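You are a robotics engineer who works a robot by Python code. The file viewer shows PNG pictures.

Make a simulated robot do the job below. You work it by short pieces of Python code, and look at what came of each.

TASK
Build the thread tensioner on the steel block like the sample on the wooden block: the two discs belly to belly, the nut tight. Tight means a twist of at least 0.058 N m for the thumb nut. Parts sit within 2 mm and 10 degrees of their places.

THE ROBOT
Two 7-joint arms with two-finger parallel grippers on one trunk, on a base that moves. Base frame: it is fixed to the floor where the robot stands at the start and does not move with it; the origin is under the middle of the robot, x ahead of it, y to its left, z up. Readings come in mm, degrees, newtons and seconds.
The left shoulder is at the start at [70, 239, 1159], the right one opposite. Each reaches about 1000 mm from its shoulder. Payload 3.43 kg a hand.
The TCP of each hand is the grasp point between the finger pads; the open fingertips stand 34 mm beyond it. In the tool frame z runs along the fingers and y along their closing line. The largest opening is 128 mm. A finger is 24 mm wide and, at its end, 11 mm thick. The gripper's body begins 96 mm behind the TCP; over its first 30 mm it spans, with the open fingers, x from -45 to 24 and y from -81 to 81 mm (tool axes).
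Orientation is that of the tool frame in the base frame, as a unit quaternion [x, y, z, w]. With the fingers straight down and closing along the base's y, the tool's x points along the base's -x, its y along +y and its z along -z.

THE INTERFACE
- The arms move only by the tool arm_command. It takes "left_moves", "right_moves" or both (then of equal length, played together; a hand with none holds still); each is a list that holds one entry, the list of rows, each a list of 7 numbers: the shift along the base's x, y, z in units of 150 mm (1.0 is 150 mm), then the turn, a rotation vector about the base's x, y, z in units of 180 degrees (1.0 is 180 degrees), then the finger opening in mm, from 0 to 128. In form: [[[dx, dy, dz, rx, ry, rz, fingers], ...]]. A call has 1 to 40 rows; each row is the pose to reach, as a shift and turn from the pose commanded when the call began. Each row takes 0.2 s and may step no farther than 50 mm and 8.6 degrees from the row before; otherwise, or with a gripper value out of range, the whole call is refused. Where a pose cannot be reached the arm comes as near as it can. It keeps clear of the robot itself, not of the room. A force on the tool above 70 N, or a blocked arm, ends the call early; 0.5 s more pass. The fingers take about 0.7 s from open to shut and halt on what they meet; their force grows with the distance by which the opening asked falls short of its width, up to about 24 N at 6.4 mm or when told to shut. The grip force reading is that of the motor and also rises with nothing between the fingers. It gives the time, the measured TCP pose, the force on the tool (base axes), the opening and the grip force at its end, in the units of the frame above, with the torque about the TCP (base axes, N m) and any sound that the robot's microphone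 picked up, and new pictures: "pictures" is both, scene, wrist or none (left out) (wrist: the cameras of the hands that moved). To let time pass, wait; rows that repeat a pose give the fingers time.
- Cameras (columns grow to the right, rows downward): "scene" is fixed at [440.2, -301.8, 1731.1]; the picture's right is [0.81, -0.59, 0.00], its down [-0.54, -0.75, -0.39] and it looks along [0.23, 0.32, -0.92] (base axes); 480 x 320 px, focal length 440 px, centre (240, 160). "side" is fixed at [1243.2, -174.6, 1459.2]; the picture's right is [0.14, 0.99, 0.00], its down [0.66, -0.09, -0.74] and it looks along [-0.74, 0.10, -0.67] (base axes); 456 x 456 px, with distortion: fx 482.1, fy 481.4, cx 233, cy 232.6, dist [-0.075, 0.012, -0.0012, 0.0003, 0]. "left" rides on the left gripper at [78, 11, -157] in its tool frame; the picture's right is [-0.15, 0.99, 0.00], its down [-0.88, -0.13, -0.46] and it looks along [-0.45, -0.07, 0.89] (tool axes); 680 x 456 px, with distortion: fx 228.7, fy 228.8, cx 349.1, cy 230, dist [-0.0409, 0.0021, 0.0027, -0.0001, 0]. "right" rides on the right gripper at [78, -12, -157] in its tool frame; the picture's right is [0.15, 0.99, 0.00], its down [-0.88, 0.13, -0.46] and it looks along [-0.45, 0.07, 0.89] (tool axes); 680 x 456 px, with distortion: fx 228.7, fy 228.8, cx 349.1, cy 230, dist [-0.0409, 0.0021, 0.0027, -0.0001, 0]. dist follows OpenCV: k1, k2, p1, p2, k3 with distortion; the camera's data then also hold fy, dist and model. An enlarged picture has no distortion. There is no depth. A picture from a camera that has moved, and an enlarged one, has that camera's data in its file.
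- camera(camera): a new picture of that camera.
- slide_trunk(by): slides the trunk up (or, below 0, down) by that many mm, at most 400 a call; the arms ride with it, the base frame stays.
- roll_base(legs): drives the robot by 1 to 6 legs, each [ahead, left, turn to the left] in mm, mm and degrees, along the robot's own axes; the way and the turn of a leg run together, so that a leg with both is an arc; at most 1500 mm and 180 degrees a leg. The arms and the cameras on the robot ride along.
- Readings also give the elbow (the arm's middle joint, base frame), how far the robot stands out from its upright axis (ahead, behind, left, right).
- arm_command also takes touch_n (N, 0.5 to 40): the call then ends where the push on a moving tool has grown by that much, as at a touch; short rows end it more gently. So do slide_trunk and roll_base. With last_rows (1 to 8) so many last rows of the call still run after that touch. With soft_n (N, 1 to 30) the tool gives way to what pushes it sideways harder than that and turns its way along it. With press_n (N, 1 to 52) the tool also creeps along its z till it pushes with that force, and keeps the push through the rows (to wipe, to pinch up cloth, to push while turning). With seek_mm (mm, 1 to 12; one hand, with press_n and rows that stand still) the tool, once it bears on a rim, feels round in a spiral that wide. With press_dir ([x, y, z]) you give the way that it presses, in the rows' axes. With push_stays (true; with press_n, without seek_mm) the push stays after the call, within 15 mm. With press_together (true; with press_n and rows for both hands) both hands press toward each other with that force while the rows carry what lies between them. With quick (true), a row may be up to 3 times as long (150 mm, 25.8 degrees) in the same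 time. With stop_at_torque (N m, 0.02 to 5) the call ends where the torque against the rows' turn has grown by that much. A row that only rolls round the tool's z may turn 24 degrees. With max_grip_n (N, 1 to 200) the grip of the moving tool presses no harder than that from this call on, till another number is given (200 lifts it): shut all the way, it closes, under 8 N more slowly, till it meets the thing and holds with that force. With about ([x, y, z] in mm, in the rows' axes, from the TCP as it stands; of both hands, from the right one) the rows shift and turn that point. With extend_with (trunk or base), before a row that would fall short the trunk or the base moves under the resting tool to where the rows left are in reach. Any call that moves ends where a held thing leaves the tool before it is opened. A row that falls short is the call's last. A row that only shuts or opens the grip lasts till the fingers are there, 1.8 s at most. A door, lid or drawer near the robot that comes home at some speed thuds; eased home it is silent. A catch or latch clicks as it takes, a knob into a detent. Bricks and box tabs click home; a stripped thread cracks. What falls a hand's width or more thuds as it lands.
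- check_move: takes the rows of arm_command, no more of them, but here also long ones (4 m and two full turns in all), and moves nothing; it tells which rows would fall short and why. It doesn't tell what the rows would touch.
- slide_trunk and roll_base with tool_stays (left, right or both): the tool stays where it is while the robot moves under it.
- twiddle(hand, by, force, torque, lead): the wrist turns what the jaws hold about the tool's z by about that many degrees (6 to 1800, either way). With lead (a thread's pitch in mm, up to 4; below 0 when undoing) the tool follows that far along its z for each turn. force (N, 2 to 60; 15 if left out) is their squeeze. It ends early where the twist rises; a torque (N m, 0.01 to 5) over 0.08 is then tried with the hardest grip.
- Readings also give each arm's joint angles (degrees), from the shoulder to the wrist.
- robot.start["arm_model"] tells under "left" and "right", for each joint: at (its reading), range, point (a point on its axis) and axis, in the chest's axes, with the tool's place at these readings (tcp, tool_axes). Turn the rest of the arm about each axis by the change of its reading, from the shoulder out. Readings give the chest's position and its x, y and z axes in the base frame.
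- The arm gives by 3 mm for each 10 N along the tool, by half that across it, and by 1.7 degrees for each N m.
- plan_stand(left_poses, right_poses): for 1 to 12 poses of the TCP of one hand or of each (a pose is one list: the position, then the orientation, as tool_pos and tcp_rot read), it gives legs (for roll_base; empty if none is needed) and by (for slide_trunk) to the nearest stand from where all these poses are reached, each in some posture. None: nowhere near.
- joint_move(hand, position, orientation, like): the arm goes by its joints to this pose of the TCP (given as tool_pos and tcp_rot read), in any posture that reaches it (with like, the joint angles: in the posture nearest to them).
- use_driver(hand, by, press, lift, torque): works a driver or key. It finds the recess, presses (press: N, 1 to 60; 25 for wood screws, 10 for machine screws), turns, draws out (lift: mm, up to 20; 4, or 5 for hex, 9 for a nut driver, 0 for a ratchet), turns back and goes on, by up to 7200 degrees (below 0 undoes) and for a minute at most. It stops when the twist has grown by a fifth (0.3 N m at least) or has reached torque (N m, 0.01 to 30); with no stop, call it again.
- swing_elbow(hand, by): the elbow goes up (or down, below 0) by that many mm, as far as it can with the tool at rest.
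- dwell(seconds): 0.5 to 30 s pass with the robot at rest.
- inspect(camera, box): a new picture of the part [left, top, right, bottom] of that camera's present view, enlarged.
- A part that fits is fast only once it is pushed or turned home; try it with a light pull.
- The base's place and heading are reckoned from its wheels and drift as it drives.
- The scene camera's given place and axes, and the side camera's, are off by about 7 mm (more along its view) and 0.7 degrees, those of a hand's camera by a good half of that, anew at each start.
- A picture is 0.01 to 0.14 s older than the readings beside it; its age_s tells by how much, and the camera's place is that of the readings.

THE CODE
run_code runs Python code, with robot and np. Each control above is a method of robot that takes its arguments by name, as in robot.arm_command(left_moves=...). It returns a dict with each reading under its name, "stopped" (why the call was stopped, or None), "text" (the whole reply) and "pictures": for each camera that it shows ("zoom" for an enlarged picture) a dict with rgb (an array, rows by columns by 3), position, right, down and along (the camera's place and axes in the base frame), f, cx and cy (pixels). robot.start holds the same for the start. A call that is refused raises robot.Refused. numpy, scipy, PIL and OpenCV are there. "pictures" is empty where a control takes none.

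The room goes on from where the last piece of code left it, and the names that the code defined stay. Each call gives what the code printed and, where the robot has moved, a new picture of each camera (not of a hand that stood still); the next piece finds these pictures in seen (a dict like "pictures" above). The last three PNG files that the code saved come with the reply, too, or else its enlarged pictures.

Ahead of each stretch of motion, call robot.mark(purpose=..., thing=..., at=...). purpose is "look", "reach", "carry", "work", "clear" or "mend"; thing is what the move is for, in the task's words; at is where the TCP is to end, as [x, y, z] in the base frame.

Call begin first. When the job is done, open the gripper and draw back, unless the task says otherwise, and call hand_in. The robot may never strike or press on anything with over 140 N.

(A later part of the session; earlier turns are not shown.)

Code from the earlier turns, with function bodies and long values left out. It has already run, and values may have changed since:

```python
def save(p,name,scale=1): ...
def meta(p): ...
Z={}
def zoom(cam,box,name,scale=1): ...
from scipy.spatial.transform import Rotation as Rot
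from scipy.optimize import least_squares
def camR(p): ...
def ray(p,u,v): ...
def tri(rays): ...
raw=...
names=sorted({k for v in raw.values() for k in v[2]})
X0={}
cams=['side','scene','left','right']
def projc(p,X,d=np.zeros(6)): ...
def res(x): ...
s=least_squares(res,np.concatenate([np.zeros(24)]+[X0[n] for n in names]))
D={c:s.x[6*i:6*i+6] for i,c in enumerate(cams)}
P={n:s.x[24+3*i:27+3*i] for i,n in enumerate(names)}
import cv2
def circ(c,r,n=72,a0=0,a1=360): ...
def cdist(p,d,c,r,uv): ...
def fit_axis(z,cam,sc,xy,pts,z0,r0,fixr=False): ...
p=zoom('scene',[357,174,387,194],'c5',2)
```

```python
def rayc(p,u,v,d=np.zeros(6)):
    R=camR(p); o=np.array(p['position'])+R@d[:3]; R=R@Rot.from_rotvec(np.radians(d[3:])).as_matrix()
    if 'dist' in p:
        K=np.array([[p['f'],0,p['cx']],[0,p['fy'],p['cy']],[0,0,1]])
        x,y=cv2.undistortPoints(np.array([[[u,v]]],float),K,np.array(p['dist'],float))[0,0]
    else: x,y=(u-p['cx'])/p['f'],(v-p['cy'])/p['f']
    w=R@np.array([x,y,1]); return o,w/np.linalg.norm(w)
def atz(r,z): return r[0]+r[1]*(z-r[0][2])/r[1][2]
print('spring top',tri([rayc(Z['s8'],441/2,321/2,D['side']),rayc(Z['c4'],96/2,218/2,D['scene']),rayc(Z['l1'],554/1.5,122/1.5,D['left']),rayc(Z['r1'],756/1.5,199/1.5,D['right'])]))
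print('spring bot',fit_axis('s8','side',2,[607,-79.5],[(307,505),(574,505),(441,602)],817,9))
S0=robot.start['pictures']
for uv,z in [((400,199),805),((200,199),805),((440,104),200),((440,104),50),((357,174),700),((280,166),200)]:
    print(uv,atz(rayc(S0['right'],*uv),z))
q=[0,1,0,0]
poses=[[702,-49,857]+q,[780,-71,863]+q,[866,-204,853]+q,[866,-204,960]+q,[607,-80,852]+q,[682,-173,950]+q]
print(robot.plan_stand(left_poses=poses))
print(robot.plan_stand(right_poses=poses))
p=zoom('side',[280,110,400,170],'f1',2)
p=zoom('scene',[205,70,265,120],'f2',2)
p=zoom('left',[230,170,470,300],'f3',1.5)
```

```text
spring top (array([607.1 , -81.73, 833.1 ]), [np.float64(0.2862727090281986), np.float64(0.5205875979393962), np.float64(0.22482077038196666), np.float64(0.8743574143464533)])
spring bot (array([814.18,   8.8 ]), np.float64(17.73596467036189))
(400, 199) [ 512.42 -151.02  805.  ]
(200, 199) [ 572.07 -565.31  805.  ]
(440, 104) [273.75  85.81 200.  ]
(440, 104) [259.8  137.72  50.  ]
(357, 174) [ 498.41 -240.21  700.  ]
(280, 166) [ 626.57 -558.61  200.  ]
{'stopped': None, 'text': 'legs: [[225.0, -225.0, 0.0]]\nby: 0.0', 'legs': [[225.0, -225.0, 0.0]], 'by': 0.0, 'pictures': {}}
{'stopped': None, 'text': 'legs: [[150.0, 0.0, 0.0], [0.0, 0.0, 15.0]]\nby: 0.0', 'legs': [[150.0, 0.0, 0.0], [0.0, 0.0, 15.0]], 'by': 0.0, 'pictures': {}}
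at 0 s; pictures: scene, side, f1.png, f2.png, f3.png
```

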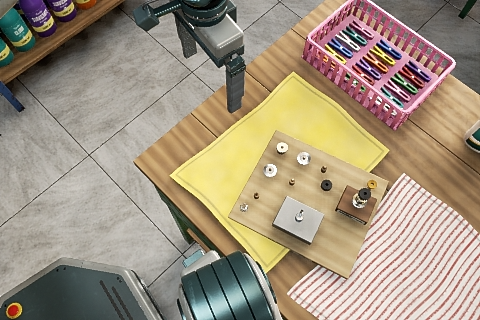

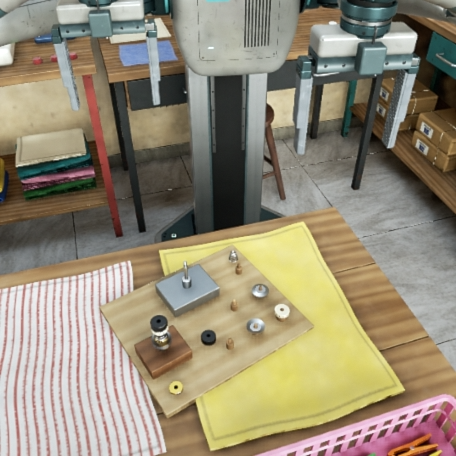

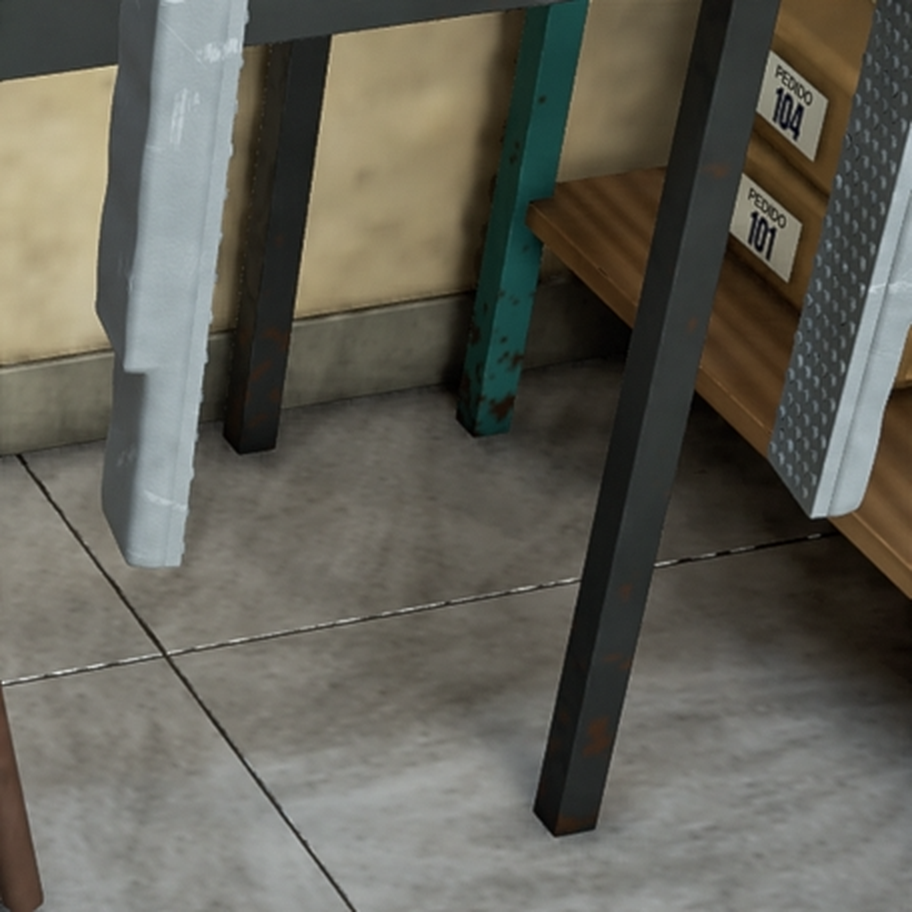

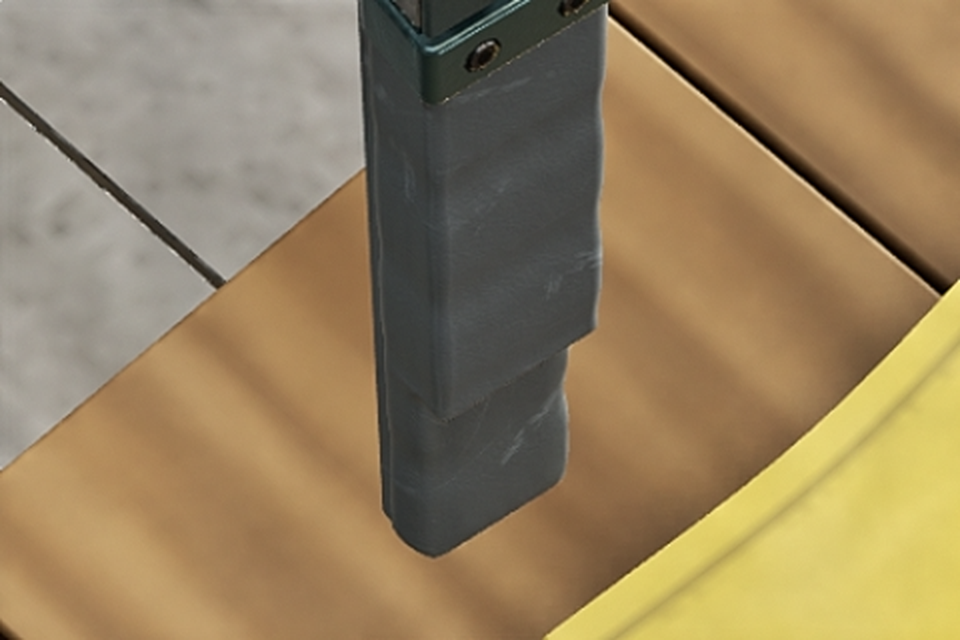

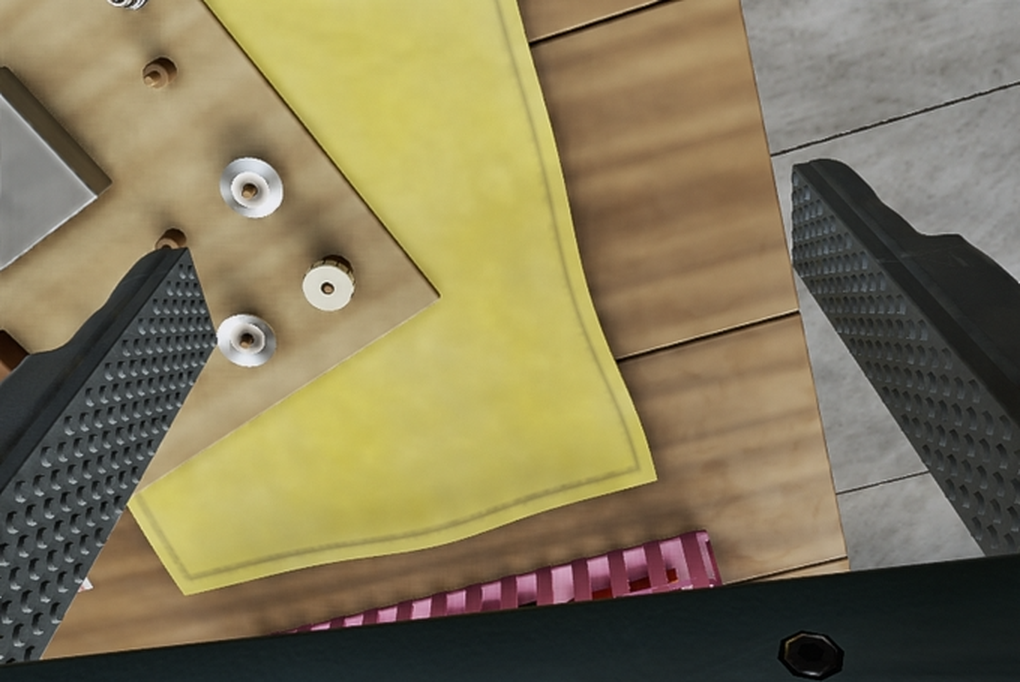

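```python
def pose(r,h='left'): return np.array(r[h+'_tool_pos'],float),Rot.from_quat(r[h+'_tcp_rot'])
t,R=pose(robot.start)
for sx,sy in [(1,-1),(-1,-1),(1,1),(-1,1)]:
    X=t+R.apply([12*sx,64*sy,34])
    print(sx,sy,X,projc(Z['f3'],X)*1.5,projc(Z['f3'],X,D['left'])*1.5,projc(Z['f1'],X,D['side'])*2,projc(Z['f2'],X,D['scene'])*2)
for uv in [(188,247),(217,338),(793,166),(792,262)]:
    print(R.inv().apply(atz(rayc(Z['f3'],uv[0]/1.5,uv[1]/1.5),t[2]-34)-t))
print(meta(Z['f3']),meta(Z['f1']),meta(S0['left']))
print(R.inv().apply(S0['left']['position']-t), R.inv().as_matrix()@camR(S0['left']))
print(robot.start['left_tool_pos'],robot.start['left_tcp_rot'])
save(S0['right'],'r0.png',2)
```

```text
1 -1 [ 639.23   15.5  1070.12] [202.09 232.7 ] [200.71 237.03] [156.93 517.74] [377.15 508.01]
-1 -1 [ 663.23   15.5  1070.08] [232.51 329.72] [230.65 333.12] [187.12 582.83] [522.62 417.64]
1 1 [ 639.23  143.5  1070.12] [797.51 148.52] [790.76 155.43] [765.27 470.96] [-141.84 -135.78]
-1 1 [ 663.23  143.5  1070.08] [798.51 253.74] [791.83 259.42] [809.79 533.66] [  -0.17 -217.11]
[  9.2  -68.02  34.02]
[-13.54 -68.09  33.97]
[ 8.32 63.03 34.02]
[-13.77  62.56  33.97]
{'position': array([ 572.8,   91.8, 1263.9]), 'right': array([0.15, 0.99, 0.  ]), 'down': array([ 0.88, -0.13,  0.45]), 'along': array([ 0.45, -0.07, -0.89]), 'f': 637.7, 'cx': 337.3, 'cy': 214.2, 'age_s': 0.088} {'position': array([1243.2, -174.6, 1459.2]), 'right': array([0.14, 0.99, 0.  ]), 'down': array([ 0.66, -0.09, -0.74]), 'along': array([-0.74,  0.1 , -0.67]), 'f': 1799.9, 'cx': -175.7, 'cy': 577.0, 'age_s': 0.064} {'position': array([ 572.8,   91.8, 1263.9]), 'right': array([0.15, 0.99, 0.  ]), 'down': array([ 0.88, -0.13,  0.45]), 'along': array([ 0.45, -0.07, -0.89]), 'f': 228.7, 'cx': 349.1, 'cy': 230.0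, 'fy': 228.8, 'dist': array([-0.04,  0.  ,  0.  , -0.  ,  0.  ]), 'model': 'radial', 'age_s': 0.088}
[  78.82   12.3  -159.64] [[-0.15 -0.88 -0.45]
 [ 0.99 -0.13 -0.07]
 [-0.   -0.45  0.89]]
[651.3, 79.5, 1104.1] [0.0, 1.0, 0.0, -0.001]
at 0 s; pictures: r0.png
```

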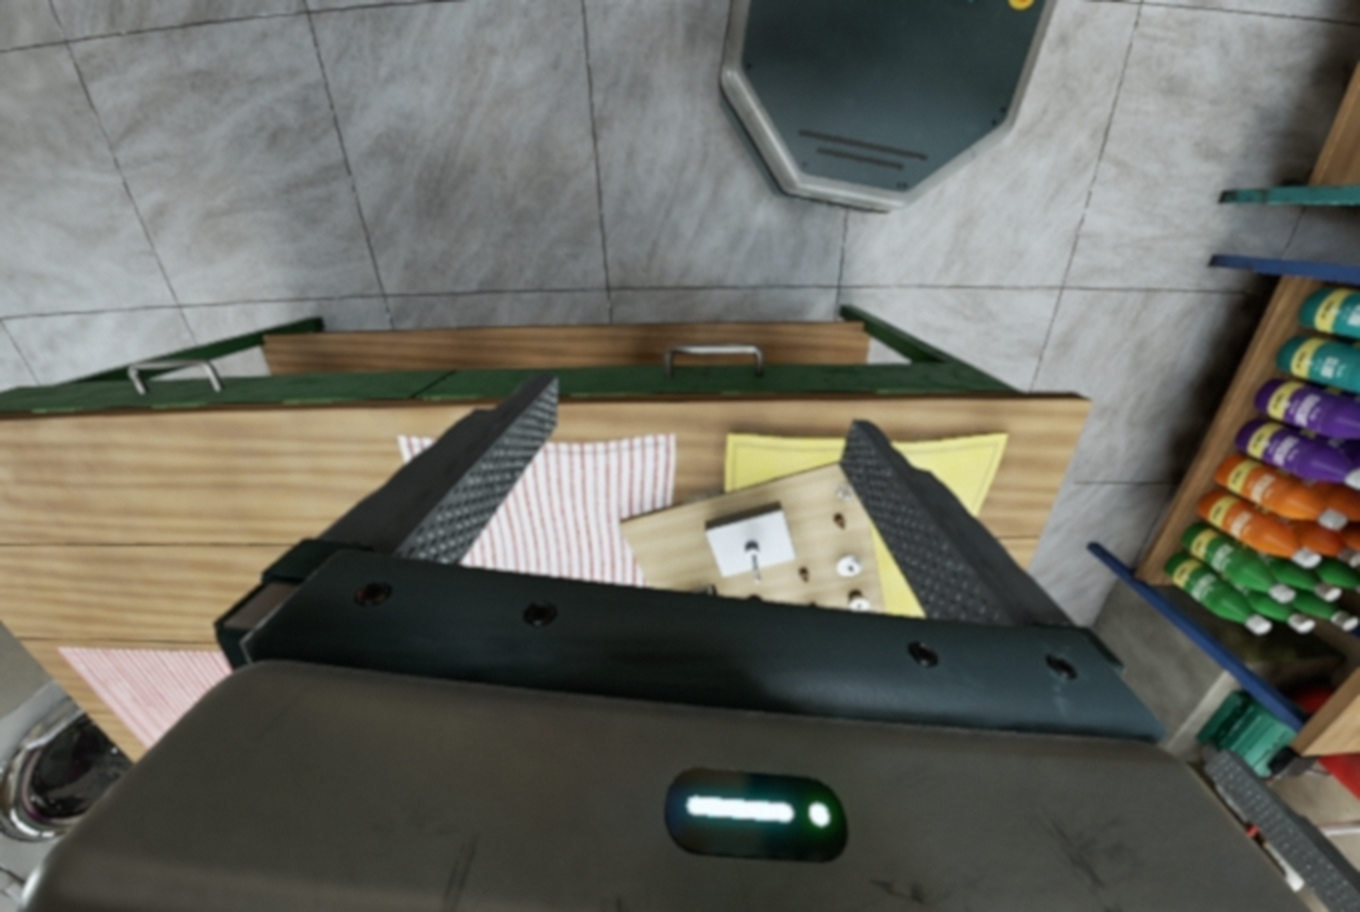

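```python
robot.mark(purpose='reach',thing='first disc',at=[791,-140,1104])
r=robot.roll_base(legs=[[140,-220,0]]); print(r['text']); LAST=r
```

```text
time: 2.6
left_tool_pos: [784.4, -145.0, 1104.5]
left_tcp_rot: [0.001, 1.0, 0.001, -0.001]
left_ft_force: [0.5, 0.4, -0.6]
left_wrist_torque: [0.02, -0.02, 0.01]
left_opening: 128.1
left_grip_force: 0.1
left_joint angles: [99.8, 19.6, -76.4, 81.6, -83.1, 107.9, -115.8]
left_elbow: [613.2, 131.2, 1237.5]
right_tool_pos: [582.3, -489.9, 1098.7]
right_tcp_rot: [0.001, 1.0, 0.001, -0.001]
right_ft_force: [-0.1, -0.8, -0.7]
right_wrist_torque: [-0.02, 0.01, -0.02]
right_opening: 128.2
right_grip_force: 0.1
right_joint angles: [91.3, 51.1, -58.7, 125.8, -69.2, 115.1, -100.4]
right_elbow: [494.8, -779.8, 1183.7]
trunk travel left (down, up): [-639.0, 301.0]
robot x, y, heading: [131.8, -223.6, -0.0]
stands out: [703.0, 299.0, 433.0, 637.0]
chest position: [139.4, -223.9, 1158.7]
chest axes: [[1.0, -0.0025, -0.0041], [0.0025, 1.0, 0.0006], [0.0041, -0.0006, 1.0]]
at 3 s; pictures: scene, right, left, side
```

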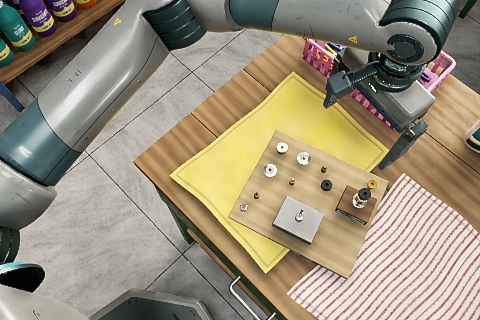

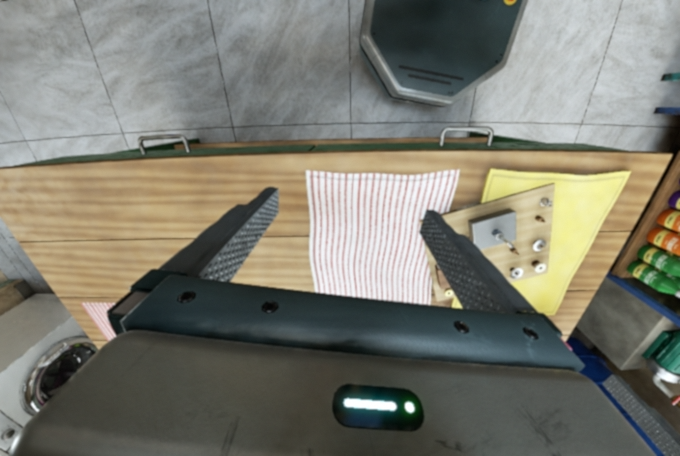

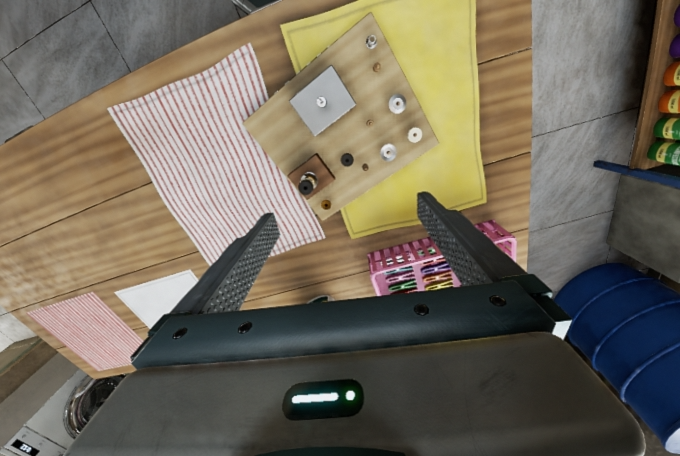

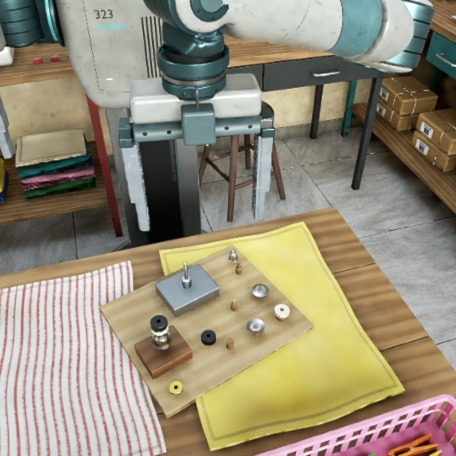

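```python
POSE={}
for n in Z: POSE[n]=pose(robot.start)
def zoom(cam,box,name,scale=1):
    r=robot.inspect(camera=cam,box=[int(round(b)) for b in box]); p=r['pictures']['zoom']; Z[name]=p; p['cam']=cam; p['sc']=scale; save(p,name+'.png',scale); POSE[name]=pose(LAST); return p
p=zoom('left',[285,25,435,130],'l2',1.5)
p=zoom('left',[285,112,435,217],'l3',1.5)
p=zoom('side',[125,150,285,290],'f4',2)
```

```text
at 3 s; pictures: l2.png, l3.png, f4.png
```

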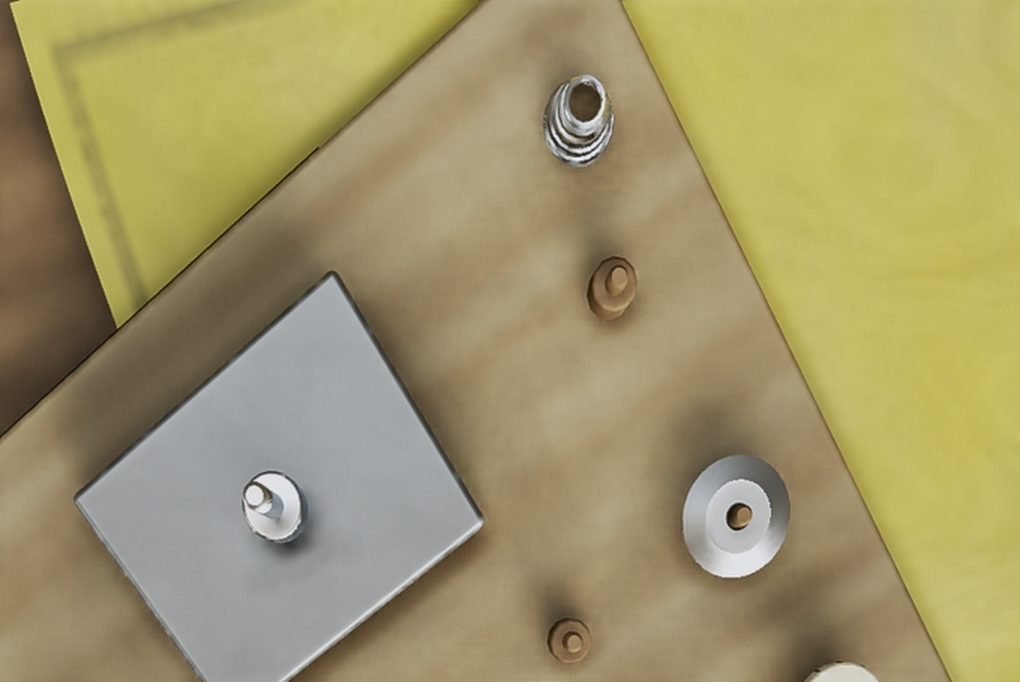

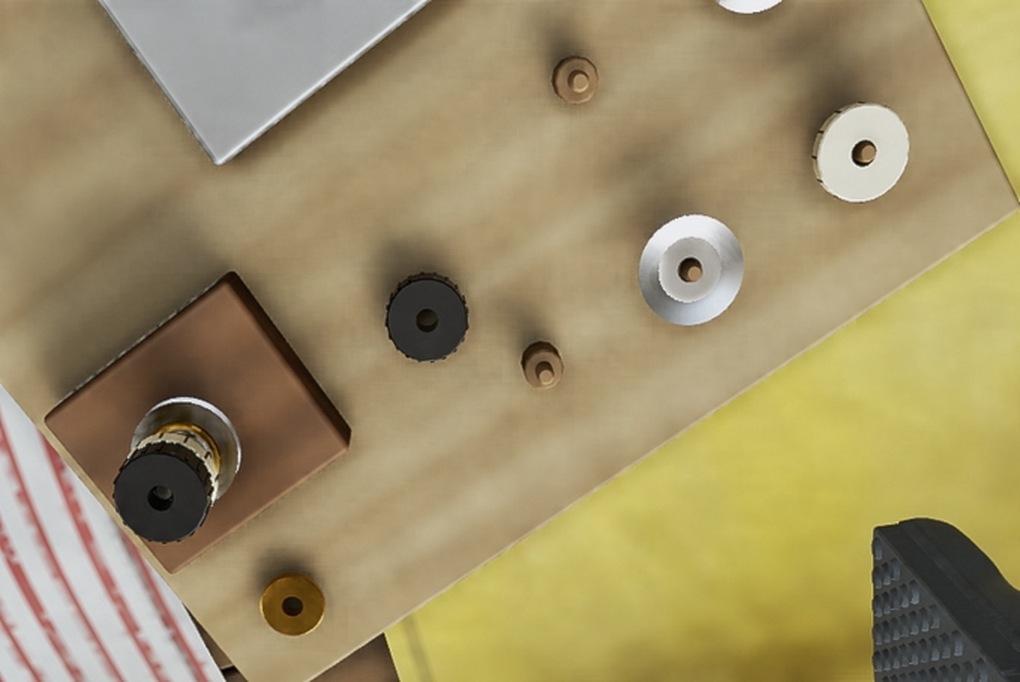

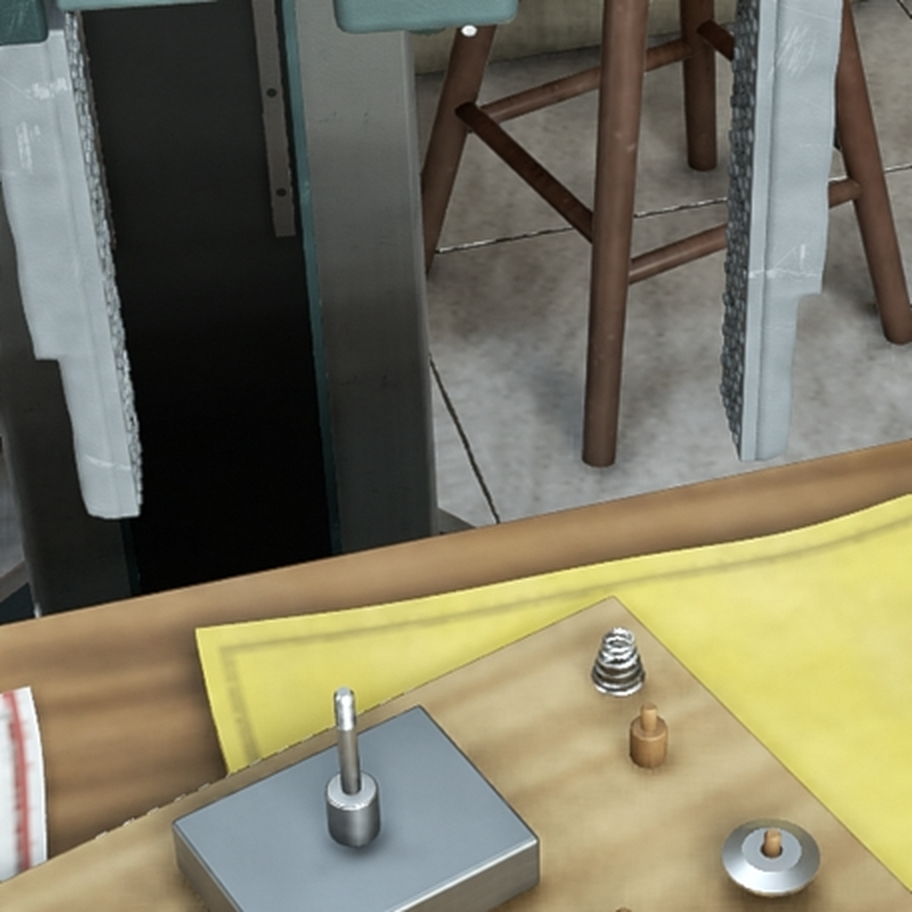

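```python
p=zoom('scene',[310,85,420,175],'f5',2)
p=zoom('left',[240,200,310,247],'f6',1.5)
p=zoom('left',[395,182,465,229],'f7',1.5)
```

```text
at 3 s; pictures: f5.png, f6.png, f7.png
```

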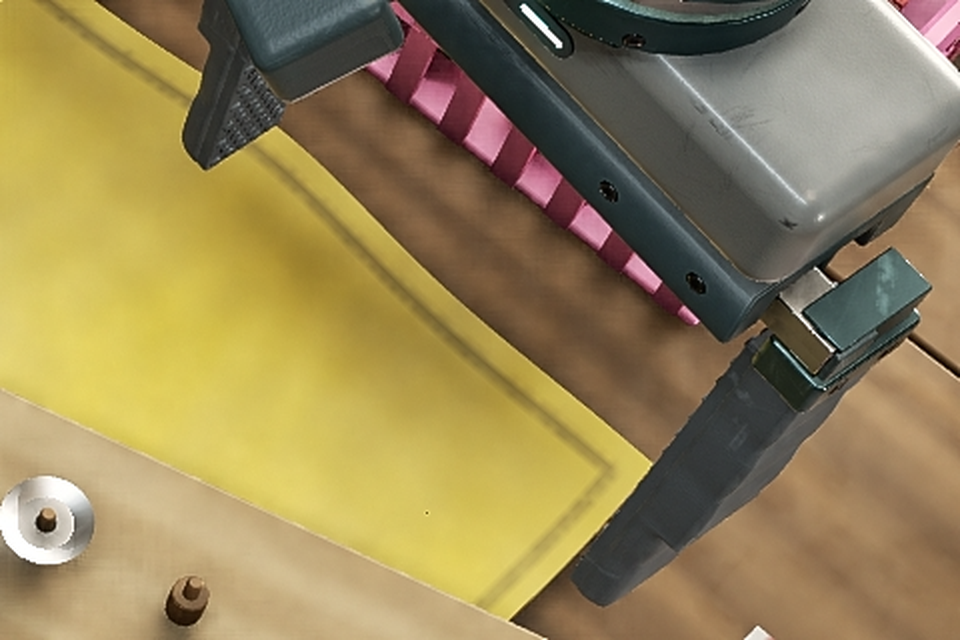

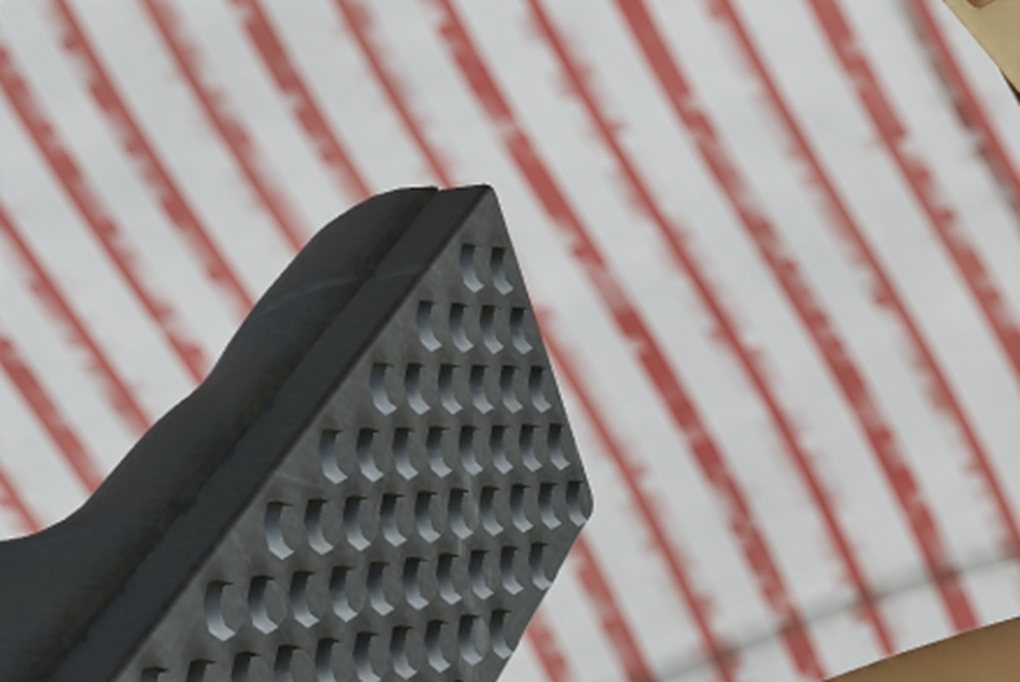

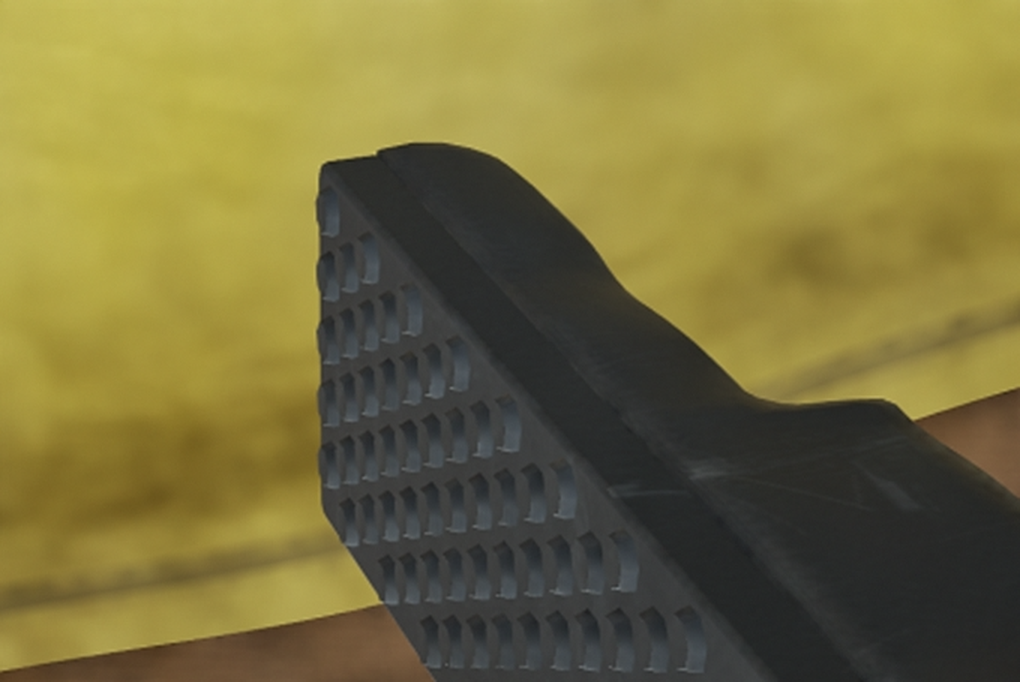

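```python
STOPS={0:robot.start,1:LAST}
OBS=[]
def add(z,stop,pts,cam=None,sc=None,sig=1.0):
    cam=cam or Z[z]['cam']; sc=sc or Z[z]['sc']; Z[z]['cam']=cam; Z[z]['sc']=sc; Z[z]['stop']=stop
    for n,uv in pts.items(): OBS.append((z,cam,stop,n,np.array(uv,float)/sc,sig*(2 if (isinstance(n,tuple) or n[0] in 'kb') else 0.8)))
for z,(c,s_,pts) in raw.items(): add(z,0,pts,c,s_)
add('s8',0,{'spr':(441,321),'p1':(593,657)},'side',2,3); add('c4',0,{'spr':(96,218)}); add('l1',0,{'spr':(554,122)}); add('r1',0,{'spr':(756,199)})
add('f1',0,{(-1,-1):(182,566),(-1,1):(812,518),(1,1):(769,458)},'side',2)
add('l2',1,{'post':(255,495),'p1':(618,275),'pA':(744,517),'p2':(573,641),'spr':(585,100),'k1':(332,271),'k2':(484,522),'k4':(74,497)})
add('l3',1,{'p2':(580,82),'pD':(869,154),'pB':(695,274),'p3':(547,376),'nut':(427,320),'wash':(292,606),'snut':(160,497),'k3':(218,164)})
add('f4',1,{(-1,-1):(139,517),(-1,1):(741,461),(1,1):(724,405),'post':(344,692),'p1':(649,708),'pA':(773,834)})
add('f5',1,{(1,1):(208,170)})
add('f6',1,{(1,-1):(492,184),(-1,-1):(594,510)}); add('f7',1,{(1,1):(321,163),(-1,1):(322,505)})
def unpack(x,names,stops):
    D={c:x[6*i:6*i+6] for i,c in enumerate(cams)}; k=24
    G=x[k:k+3]; k+=3
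    E={s:x[k+6*i:k+6*i+6] for i,s in enumerate(stops)}; k+=6*len(stops)
    P={n:x[k+3*i:k+3*i+3] for i,n in enumerate(names)}
    return D,G,E,P
def tpose(stop,E):
    t,R=pose(STOPS[stop]); e=E.get(stop,np.zeros(6)); return t+e[:3],Rot.from_rotvec(np.radians(e[3:]))*R
def projw(z,X,D,E,stop=None):
    p=Z[z]; stop=p['stop'] if stop is None else stop
    if p['cam']=='left':
        t,R=pose(STOPS[stop]); t2,R2=tpose(stop,E); X=t+R.apply(R2.inv().apply(X-t2))
    return projc(p,X,D[p['cam']])
def rayw(z,u,v):
    p=Z[z]; o,d=rayc(p,u/p['sc'],v/p['sc'],D[p['cam']])
    if p['cam']=='left':
        t,R=pose(STOPS[p['stop']]); t2,R2=tpose(p['stop'],E); Q=R2*R.inv(); o=t2+Q.apply(o-t); d=Q.apply(d)
    return o,d
P['spr']=np.array([607.1,-81.7,833.1]); E={}; G=np.array([11.5,0.7,34])
def ba(show=True):
    global D,G,E,P
    names=sorted({o[3] for o in OBS if isinstance(o[3],str)}); stops=sorted({o[2] for o in OBS})
    def res(x):
        D,G,E,P=unpack(x,names,stops); r=[]
        for z,c,st,n,uv,sg in OBS:
            if isinstance(n,tuple):
                t,R=tpose(st,E); X=t+R.apply([n[0]*G[0],n[1]*(STOPS[st]['left_opening']/2+G[1]),G[2]])
            else: X=P[n]
            r+=list((projw(z,X,D,E,st)-uv)/sg)
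        for c in cams: r+=list(D[c]/((1.2 if c!='left' else .55)*np.array([4,4,7,.4,.4,.4])))
        r+=list((G-[11.5,.7,34])/[.5,.5,.5])
        for s in stops: r+=list(E[s]/(np.array([3,3,.5,.1,.1,.3]) if s==0 else np.array([.4,.4,.4,.1,.1,.1])))
        return np.array(r)
    x0=np.concatenate([D[c] for c in cams]+[G]+[E.get(s,np.zeros(6)) for s in stops]+[P[n] for n in names])
    s=least_squares(res,x0,loss='soft_l1',f_scale=2,max_nfev=12)
    D,G,E,P2=unpack(s.x,names,stops); P.update(P2)
    if show:
        print('cost',s.cost,'n',len(OBS)); print(D,G); print(E)
        for n in names: print(n,P[n])
        for i,o in enumerate(OBS):
            if np.abs(s.fun[2*i:2*i+2]).max()>2: print('out',o[0],o[3],s.fun[2*i:2*i+2])
import time; t0=time.time(); ba(); print(time.time()-t0)
```

```text
cost 49.50609786142488 n 83
{'side': array([ 1.37, -0.42,  2.93, -0.09,  0.23,  0.28]), 'scene': array([-2.46,  1.31,  1.27,  0.16, -0.05, -0.18]), 'left': array([ 2.47, -4.51, -1.63, -0.21, -0.1 , -0.06]), 'right': array([ 0.09,  0.5 ,  3.05, -0.02, -0.12, -0.13])} [11.56  0.63 32.67]
{0: array([-0.4 ,  0.1 ,  0.63, -0.05, -0.02,  0.26]), 1: array([ 2.71, -1.68,  0.09, -0.04,  0.15, -0.02])}
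bc1 [566.52 -77.17 814.37]
k1 [ 631.47 -148.75  836.76]
k2 [ 692.13 -118.24  837.2 ]
k3 [ 731.28 -196.65  837.1 ]
k4 [ 670.33 -226.87  837.87]
nut [ 782.25 -146.91  826.48]
p1 [643.13 -76.9  837.57]
p2 [725.38 -96.96 838.  ]
p3 [ 800.87 -114.68  837.64]
pA [701.04 -47.93 837.24]
pB [778.8  -70.29 837.8 ]
pD [754.35 -21.6  837.37]
post [ 680.8  -172.    896.22]
snut [ 802.48 -218.27  902.39]
spr [606.23 -81.17 832.45]
wash [ 864.89 -203.45  823.23]
out r1 spr [-2.16 -0.  ]
out f4 (1, 1) [-0.08 -2.62]
out f5 (1, 1) [-2.01 -0.24]
out f6 (-1, -1) [ 0.36 -2.16]
2.3722732067108154
at 3 s; pictures: none, as the robot has not moved
```

```python
def ba(show=True):
    global D,G,E,P
    names=sorted({o[3] for o in OBS if isinstance(o[3],str)}); stops=sorted({o[2] for o in OBS})
    def res(x):
        D,G,E,P=unpack(x,names,stops); r=[]
        for z,c,st,n,uv,sg in OBS:
            if isinstance(n,tuple):
                t,R=tpose(st,E); X=t+R.apply([n[0]*G[0],n[1]*(STOPS[st]['left_opening']/2+G[1]),G[2]])
            else: X=P[n]
            r+=list((projw(z,X,D,E,st)-uv)/sg)
        for c in cams: r+=list(D[c]/(np.array([8,8,9,.45,.45,.45]) if c!='left' else np.array([3,3,4,.25,.25,.25])))
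        r+=list((G-[11.5,.7,34])/[.5,.5,.4])
        for s in stops: r+=list(E[s]/(np.array([4,4,.5,.1,.1,.3]) if s==0 else np.array([.3,.3,.3,.1,.1,.1])))
        return np.array(r)
    x0=np.concatenate([D[c] for c in cams]+[G]+[E.get(s,np.zeros(6)) for s in stops]+[P[n] for n in names])
    s=least_squares(res,x0,max_nfev=6)
    D,G,E,P2=unpack(s.x,names,stops); P.update(P2)
    if show:
        print('cost',s.cost,'n',len(OBS)); print(D,G); print(E)
        for n in names: print(n,P[n])
        for i,o in enumerate(OBS):
            if np.abs(s.fun[2*i:2*i+2]).max()>2: print('out',o[0],o[3],s.fun[2*i:2*i+2])
ba()
print('A rim top',fit_axis('s3','side',2,P['pA'],[(260,182),(465,184),(362,103),(362,260)],828,15))
print('A rim bottom',fit_axis('s3','side',2,P['pA'],[(362,267),(340,265)],828,15,True))
print('A centre',tri([rayw('s3',363,169),rayw('c3',244,414),rayw('l2',739,516),rayw('l1',705,344)]))
print('B centre',tri([rayw('s3',306,619),rayw('c3',646,278),rayw('l3',690,269)]))
print('D centre',tri([rayw('s3',621,413),rayw('c3',388,146),rayw('l3',864,152)]))
from scipy.interpolate import BSpline
R0=Rot.from_quat([0,1,0,0])
def yawR(a): return Rot.from_euler('z',a,degrees=True)*R0
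CMD=[pose(LAST)[0].copy(),pose(LAST)[1],128.]
def path(pts,step=35,n=None):
    pts=np.array(pts,float); k=min(2,len(pts)-1)
    kn=np.r_[[0]*k,np.linspace(0,1,len(pts)-k+1),[1]*k]; c=BSpline(kn,pts,k)(np.linspace(0,1,600))
    L=np.r_[0,np.cumsum(np.linalg.norm(np.diff(c,axis=0),axis=1))]
    n=n or max(2,int(np.ceil(1.5*L[-1]/step))); u=np.arange(1,n+1)/n; u=3*u**2-2*u**3
    return np.stack([np.interp(u*L[-1],L,c[:,i]) for i in range(3)],-1),u
def mkrows(ps,Rs,gs):
    return [[*map(float,(p-CMD[0])/150),*map(float,(R*CMD[1].inv()).as_rotvec()/np.pi),float(g)] for p,R,g in zip(ps,Rs,gs)]
def brief(r):
    t,R=pose(r); print('t',r['time'],'pos',t,'rot',np.degrees((R*R0.inv()).as_rotvec()),'F',r['left_ft_force'],'T',r['left_wrist_torque'],'open',r['left_opening'],'grip',r['left_grip_force'],'stopped',r['stopped'],'cmd',CMD[0])
    for l in r['text'].split('\n'):
        if not l.startswith(('time','left_','right_','trunk','robot x','stands','chest')): print('  >',l)
def send(ps,Rs,gs,**kw):
    global LAST
    r=robot.arm_command(left_moves=[mkrows(ps,Rs,gs)],**kw); LAST=r
    CMD[:]=[np.array(ps[-1],float),Rs[-1],gs[-1]]; STOPS[len(STOPS)]=r; brief(r); return r
def plan(pts,R=None,g=None,step=35,n=None,ra=(0,1),ga=(0,1)):
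    ps,u=path([CMD[0]]+list(pts),step,n); R=CMD[1] if R is None else R; g=CMD[2] if g is None else g
    rv=(R*CMD[1].inv()).as_rotvec(); w=lambda a:np.clip((u-a[0])/(a[1]-a[0]),0,1)
    return list(ps),[Rot.from_rotvec(rv*a)*CMD[1] for a in w(ra)],list(CMD[2]+(g-CMD[2])*w(ga))
def go(pts,R=None,g=None,step=35,n=None,ra=(0,1),ga=(0,1),**kw): return send(*plan(pts,R,g,step,n,ra,ga),**kw)
T=[[703,-49,880],[679,-171,945],[679,-171,885],[777,-69,862],[863,-202,950],[863,-202,852],[604,-80,852],[679,-171,945]]
print(robot.check_move(left_moves=[mkrows(np.array(T,float),[R0]*len(T),[44]*len(T))])['text'])
```

```text
cost 28.98524786877868 n 83
{'side': array([ 2.93, -1.42,  5.63, -0.12,  0.24,  0.23]), 'scene': array([-7.31,  2.34,  1.86,  0.15, -0.02, -0.19]), 'left': array([ 2.19, -4.08, -0.31,  0.09, -0.03, -0.03]), 'right': array([ 2.09, -4.54,  4.05, -0.13, -0.06, -0.16])} [11.56  0.6  33.95]
{0: array([-2.95,  2.22,  0.58, -0.04, -0.05,  0.22]), 1: array([ 0.04, -0.02, -0.2 , -0.04,  0.04, -0.02])}
bc1 [562.42 -74.9  810.97]
k1 [ 627.86 -146.65  833.83]
k2 [ 688.66 -116.04  834.24]
k3 [ 727.92 -194.6   834.15]
k4 [ 666.76 -224.84  835.21]
nut [ 779.05 -144.77  823.58]
p1 [639.57 -74.63 834.7 ]
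p2 [722.03 -94.72 835.14]
p3 [ 797.71 -112.47  834.8 ]
pA [697.62 -45.57 834.38]
pB [775.55 -67.97 834.93]
pD [751.06 -19.16 834.55]
post [ 677.42 -169.99  893.41]
snut [ 799.41 -216.33  899.77]
spr [602.52 -78.9  829.64]
wash [ 861.88 -201.42  820.27]
out f4 (1, 1) [-0.5 -2.6]
A rim top (array([824.7 ,  15.01]), np.float64(0.31855941696331674))
A rim bottom (array([822.97,  15.  ]), np.float64(0.13294876669137162))
A centre (array([697.76, -45.78, 827.47]), [np.float64(0.13643528921242973), np.float64(0.2892880083021226), np.float64(0.3322625972473264), np.float64(0.33782852040238553)])
B centre (array([775.65, -68.1 , 827.35]), [np.float64(0.06712260407661132), np.float64(0.24290402388812407), np.float64(0.25564484550539585)])
D centre (array([751.2 , -19.69, 832.51]), [np.float64(0.17064947461597813), np.float64(0.24675059036268873), np.float64(0.1857218470325378)])
every row is in reach
at 3 s; pictures: scene, side
```

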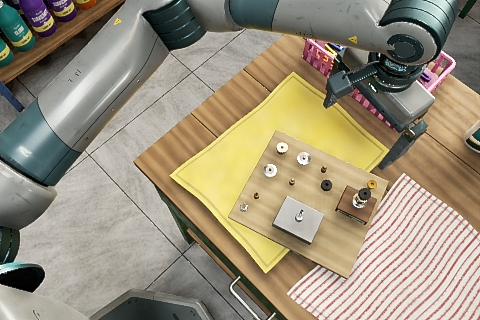

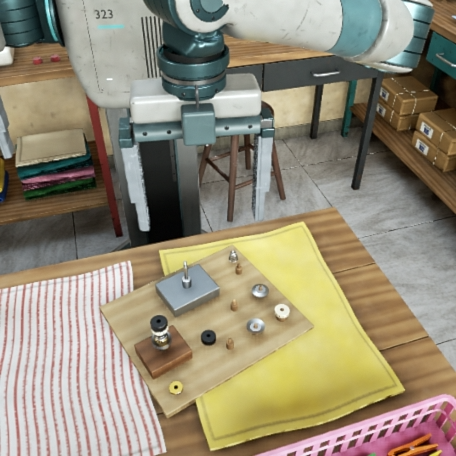

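```python
def zoomat(cam,X,w,name,sc=None):
    st=len(STOPS)-1
    if cam=='left':
        p0=dict(S0['left']); t0,Q0=pose(robot.start); t,Q=pose(LAST); X=t0+Q0.apply(Q.inv().apply(np.array(X)-t))
    else: p0=S0[cam]
    d=D[cam]; R=camR(p0); o=p0['position']+R@d[:3]; R=R@Rot.from_rotvec(np.radians(d[3:])).as_matrix(); c=(np.array(X)-o)@R
    K=np.array([[p0['f'],0,p0['cx']],[0,p0.get('fy',p0['f']),p0['cy']],[0,0,1.]])
    u,v=cv2.projectPoints(c[None],np.zeros(3),np.zeros(3),K,np.array(p0.get('dist',np.zeros(5)),float))[0][0,0]
    H,W=p0['rgb'].shape[:2]; h=w*H/W
    p=zoom(cam,[max(0,u-w/2),max(0,v-h/2),min(W,u+w/2),min(H,v+h/2)],name,sc or (1.5 if cam=='left' else 2)); p['stop']=st; return p
robot.mark(purpose='reach',thing='first disc',at=[697.7,-45.7,853.5])
r=go([[697.7,-45.7,990],[697.7,-45.7,878]],R=R0,g=42,ga=(0,.8),step=42)
zoomat('left',[705,-48,835],110,'l4'); zoomat('side',[698,-46,835],70,'s9'); zoomat('left',[670,-130,860],220,'l5')
```

```text
t 5.8 pos [697.7 -44.1 879.2] rot [ 0.    0.   -0.23] F [1.1, -0.4, -0.2] T [-0.02, 0.0, 0.0] open 41.0 grip 0.0 stopped None cmd [697.7 -45.7 878. ]
  > left joints allow a turn about the tool's z of: [60.0, -280.0]
at 6 s; pictures: scene, left, side, l4.png, s9.png, l5.png
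```

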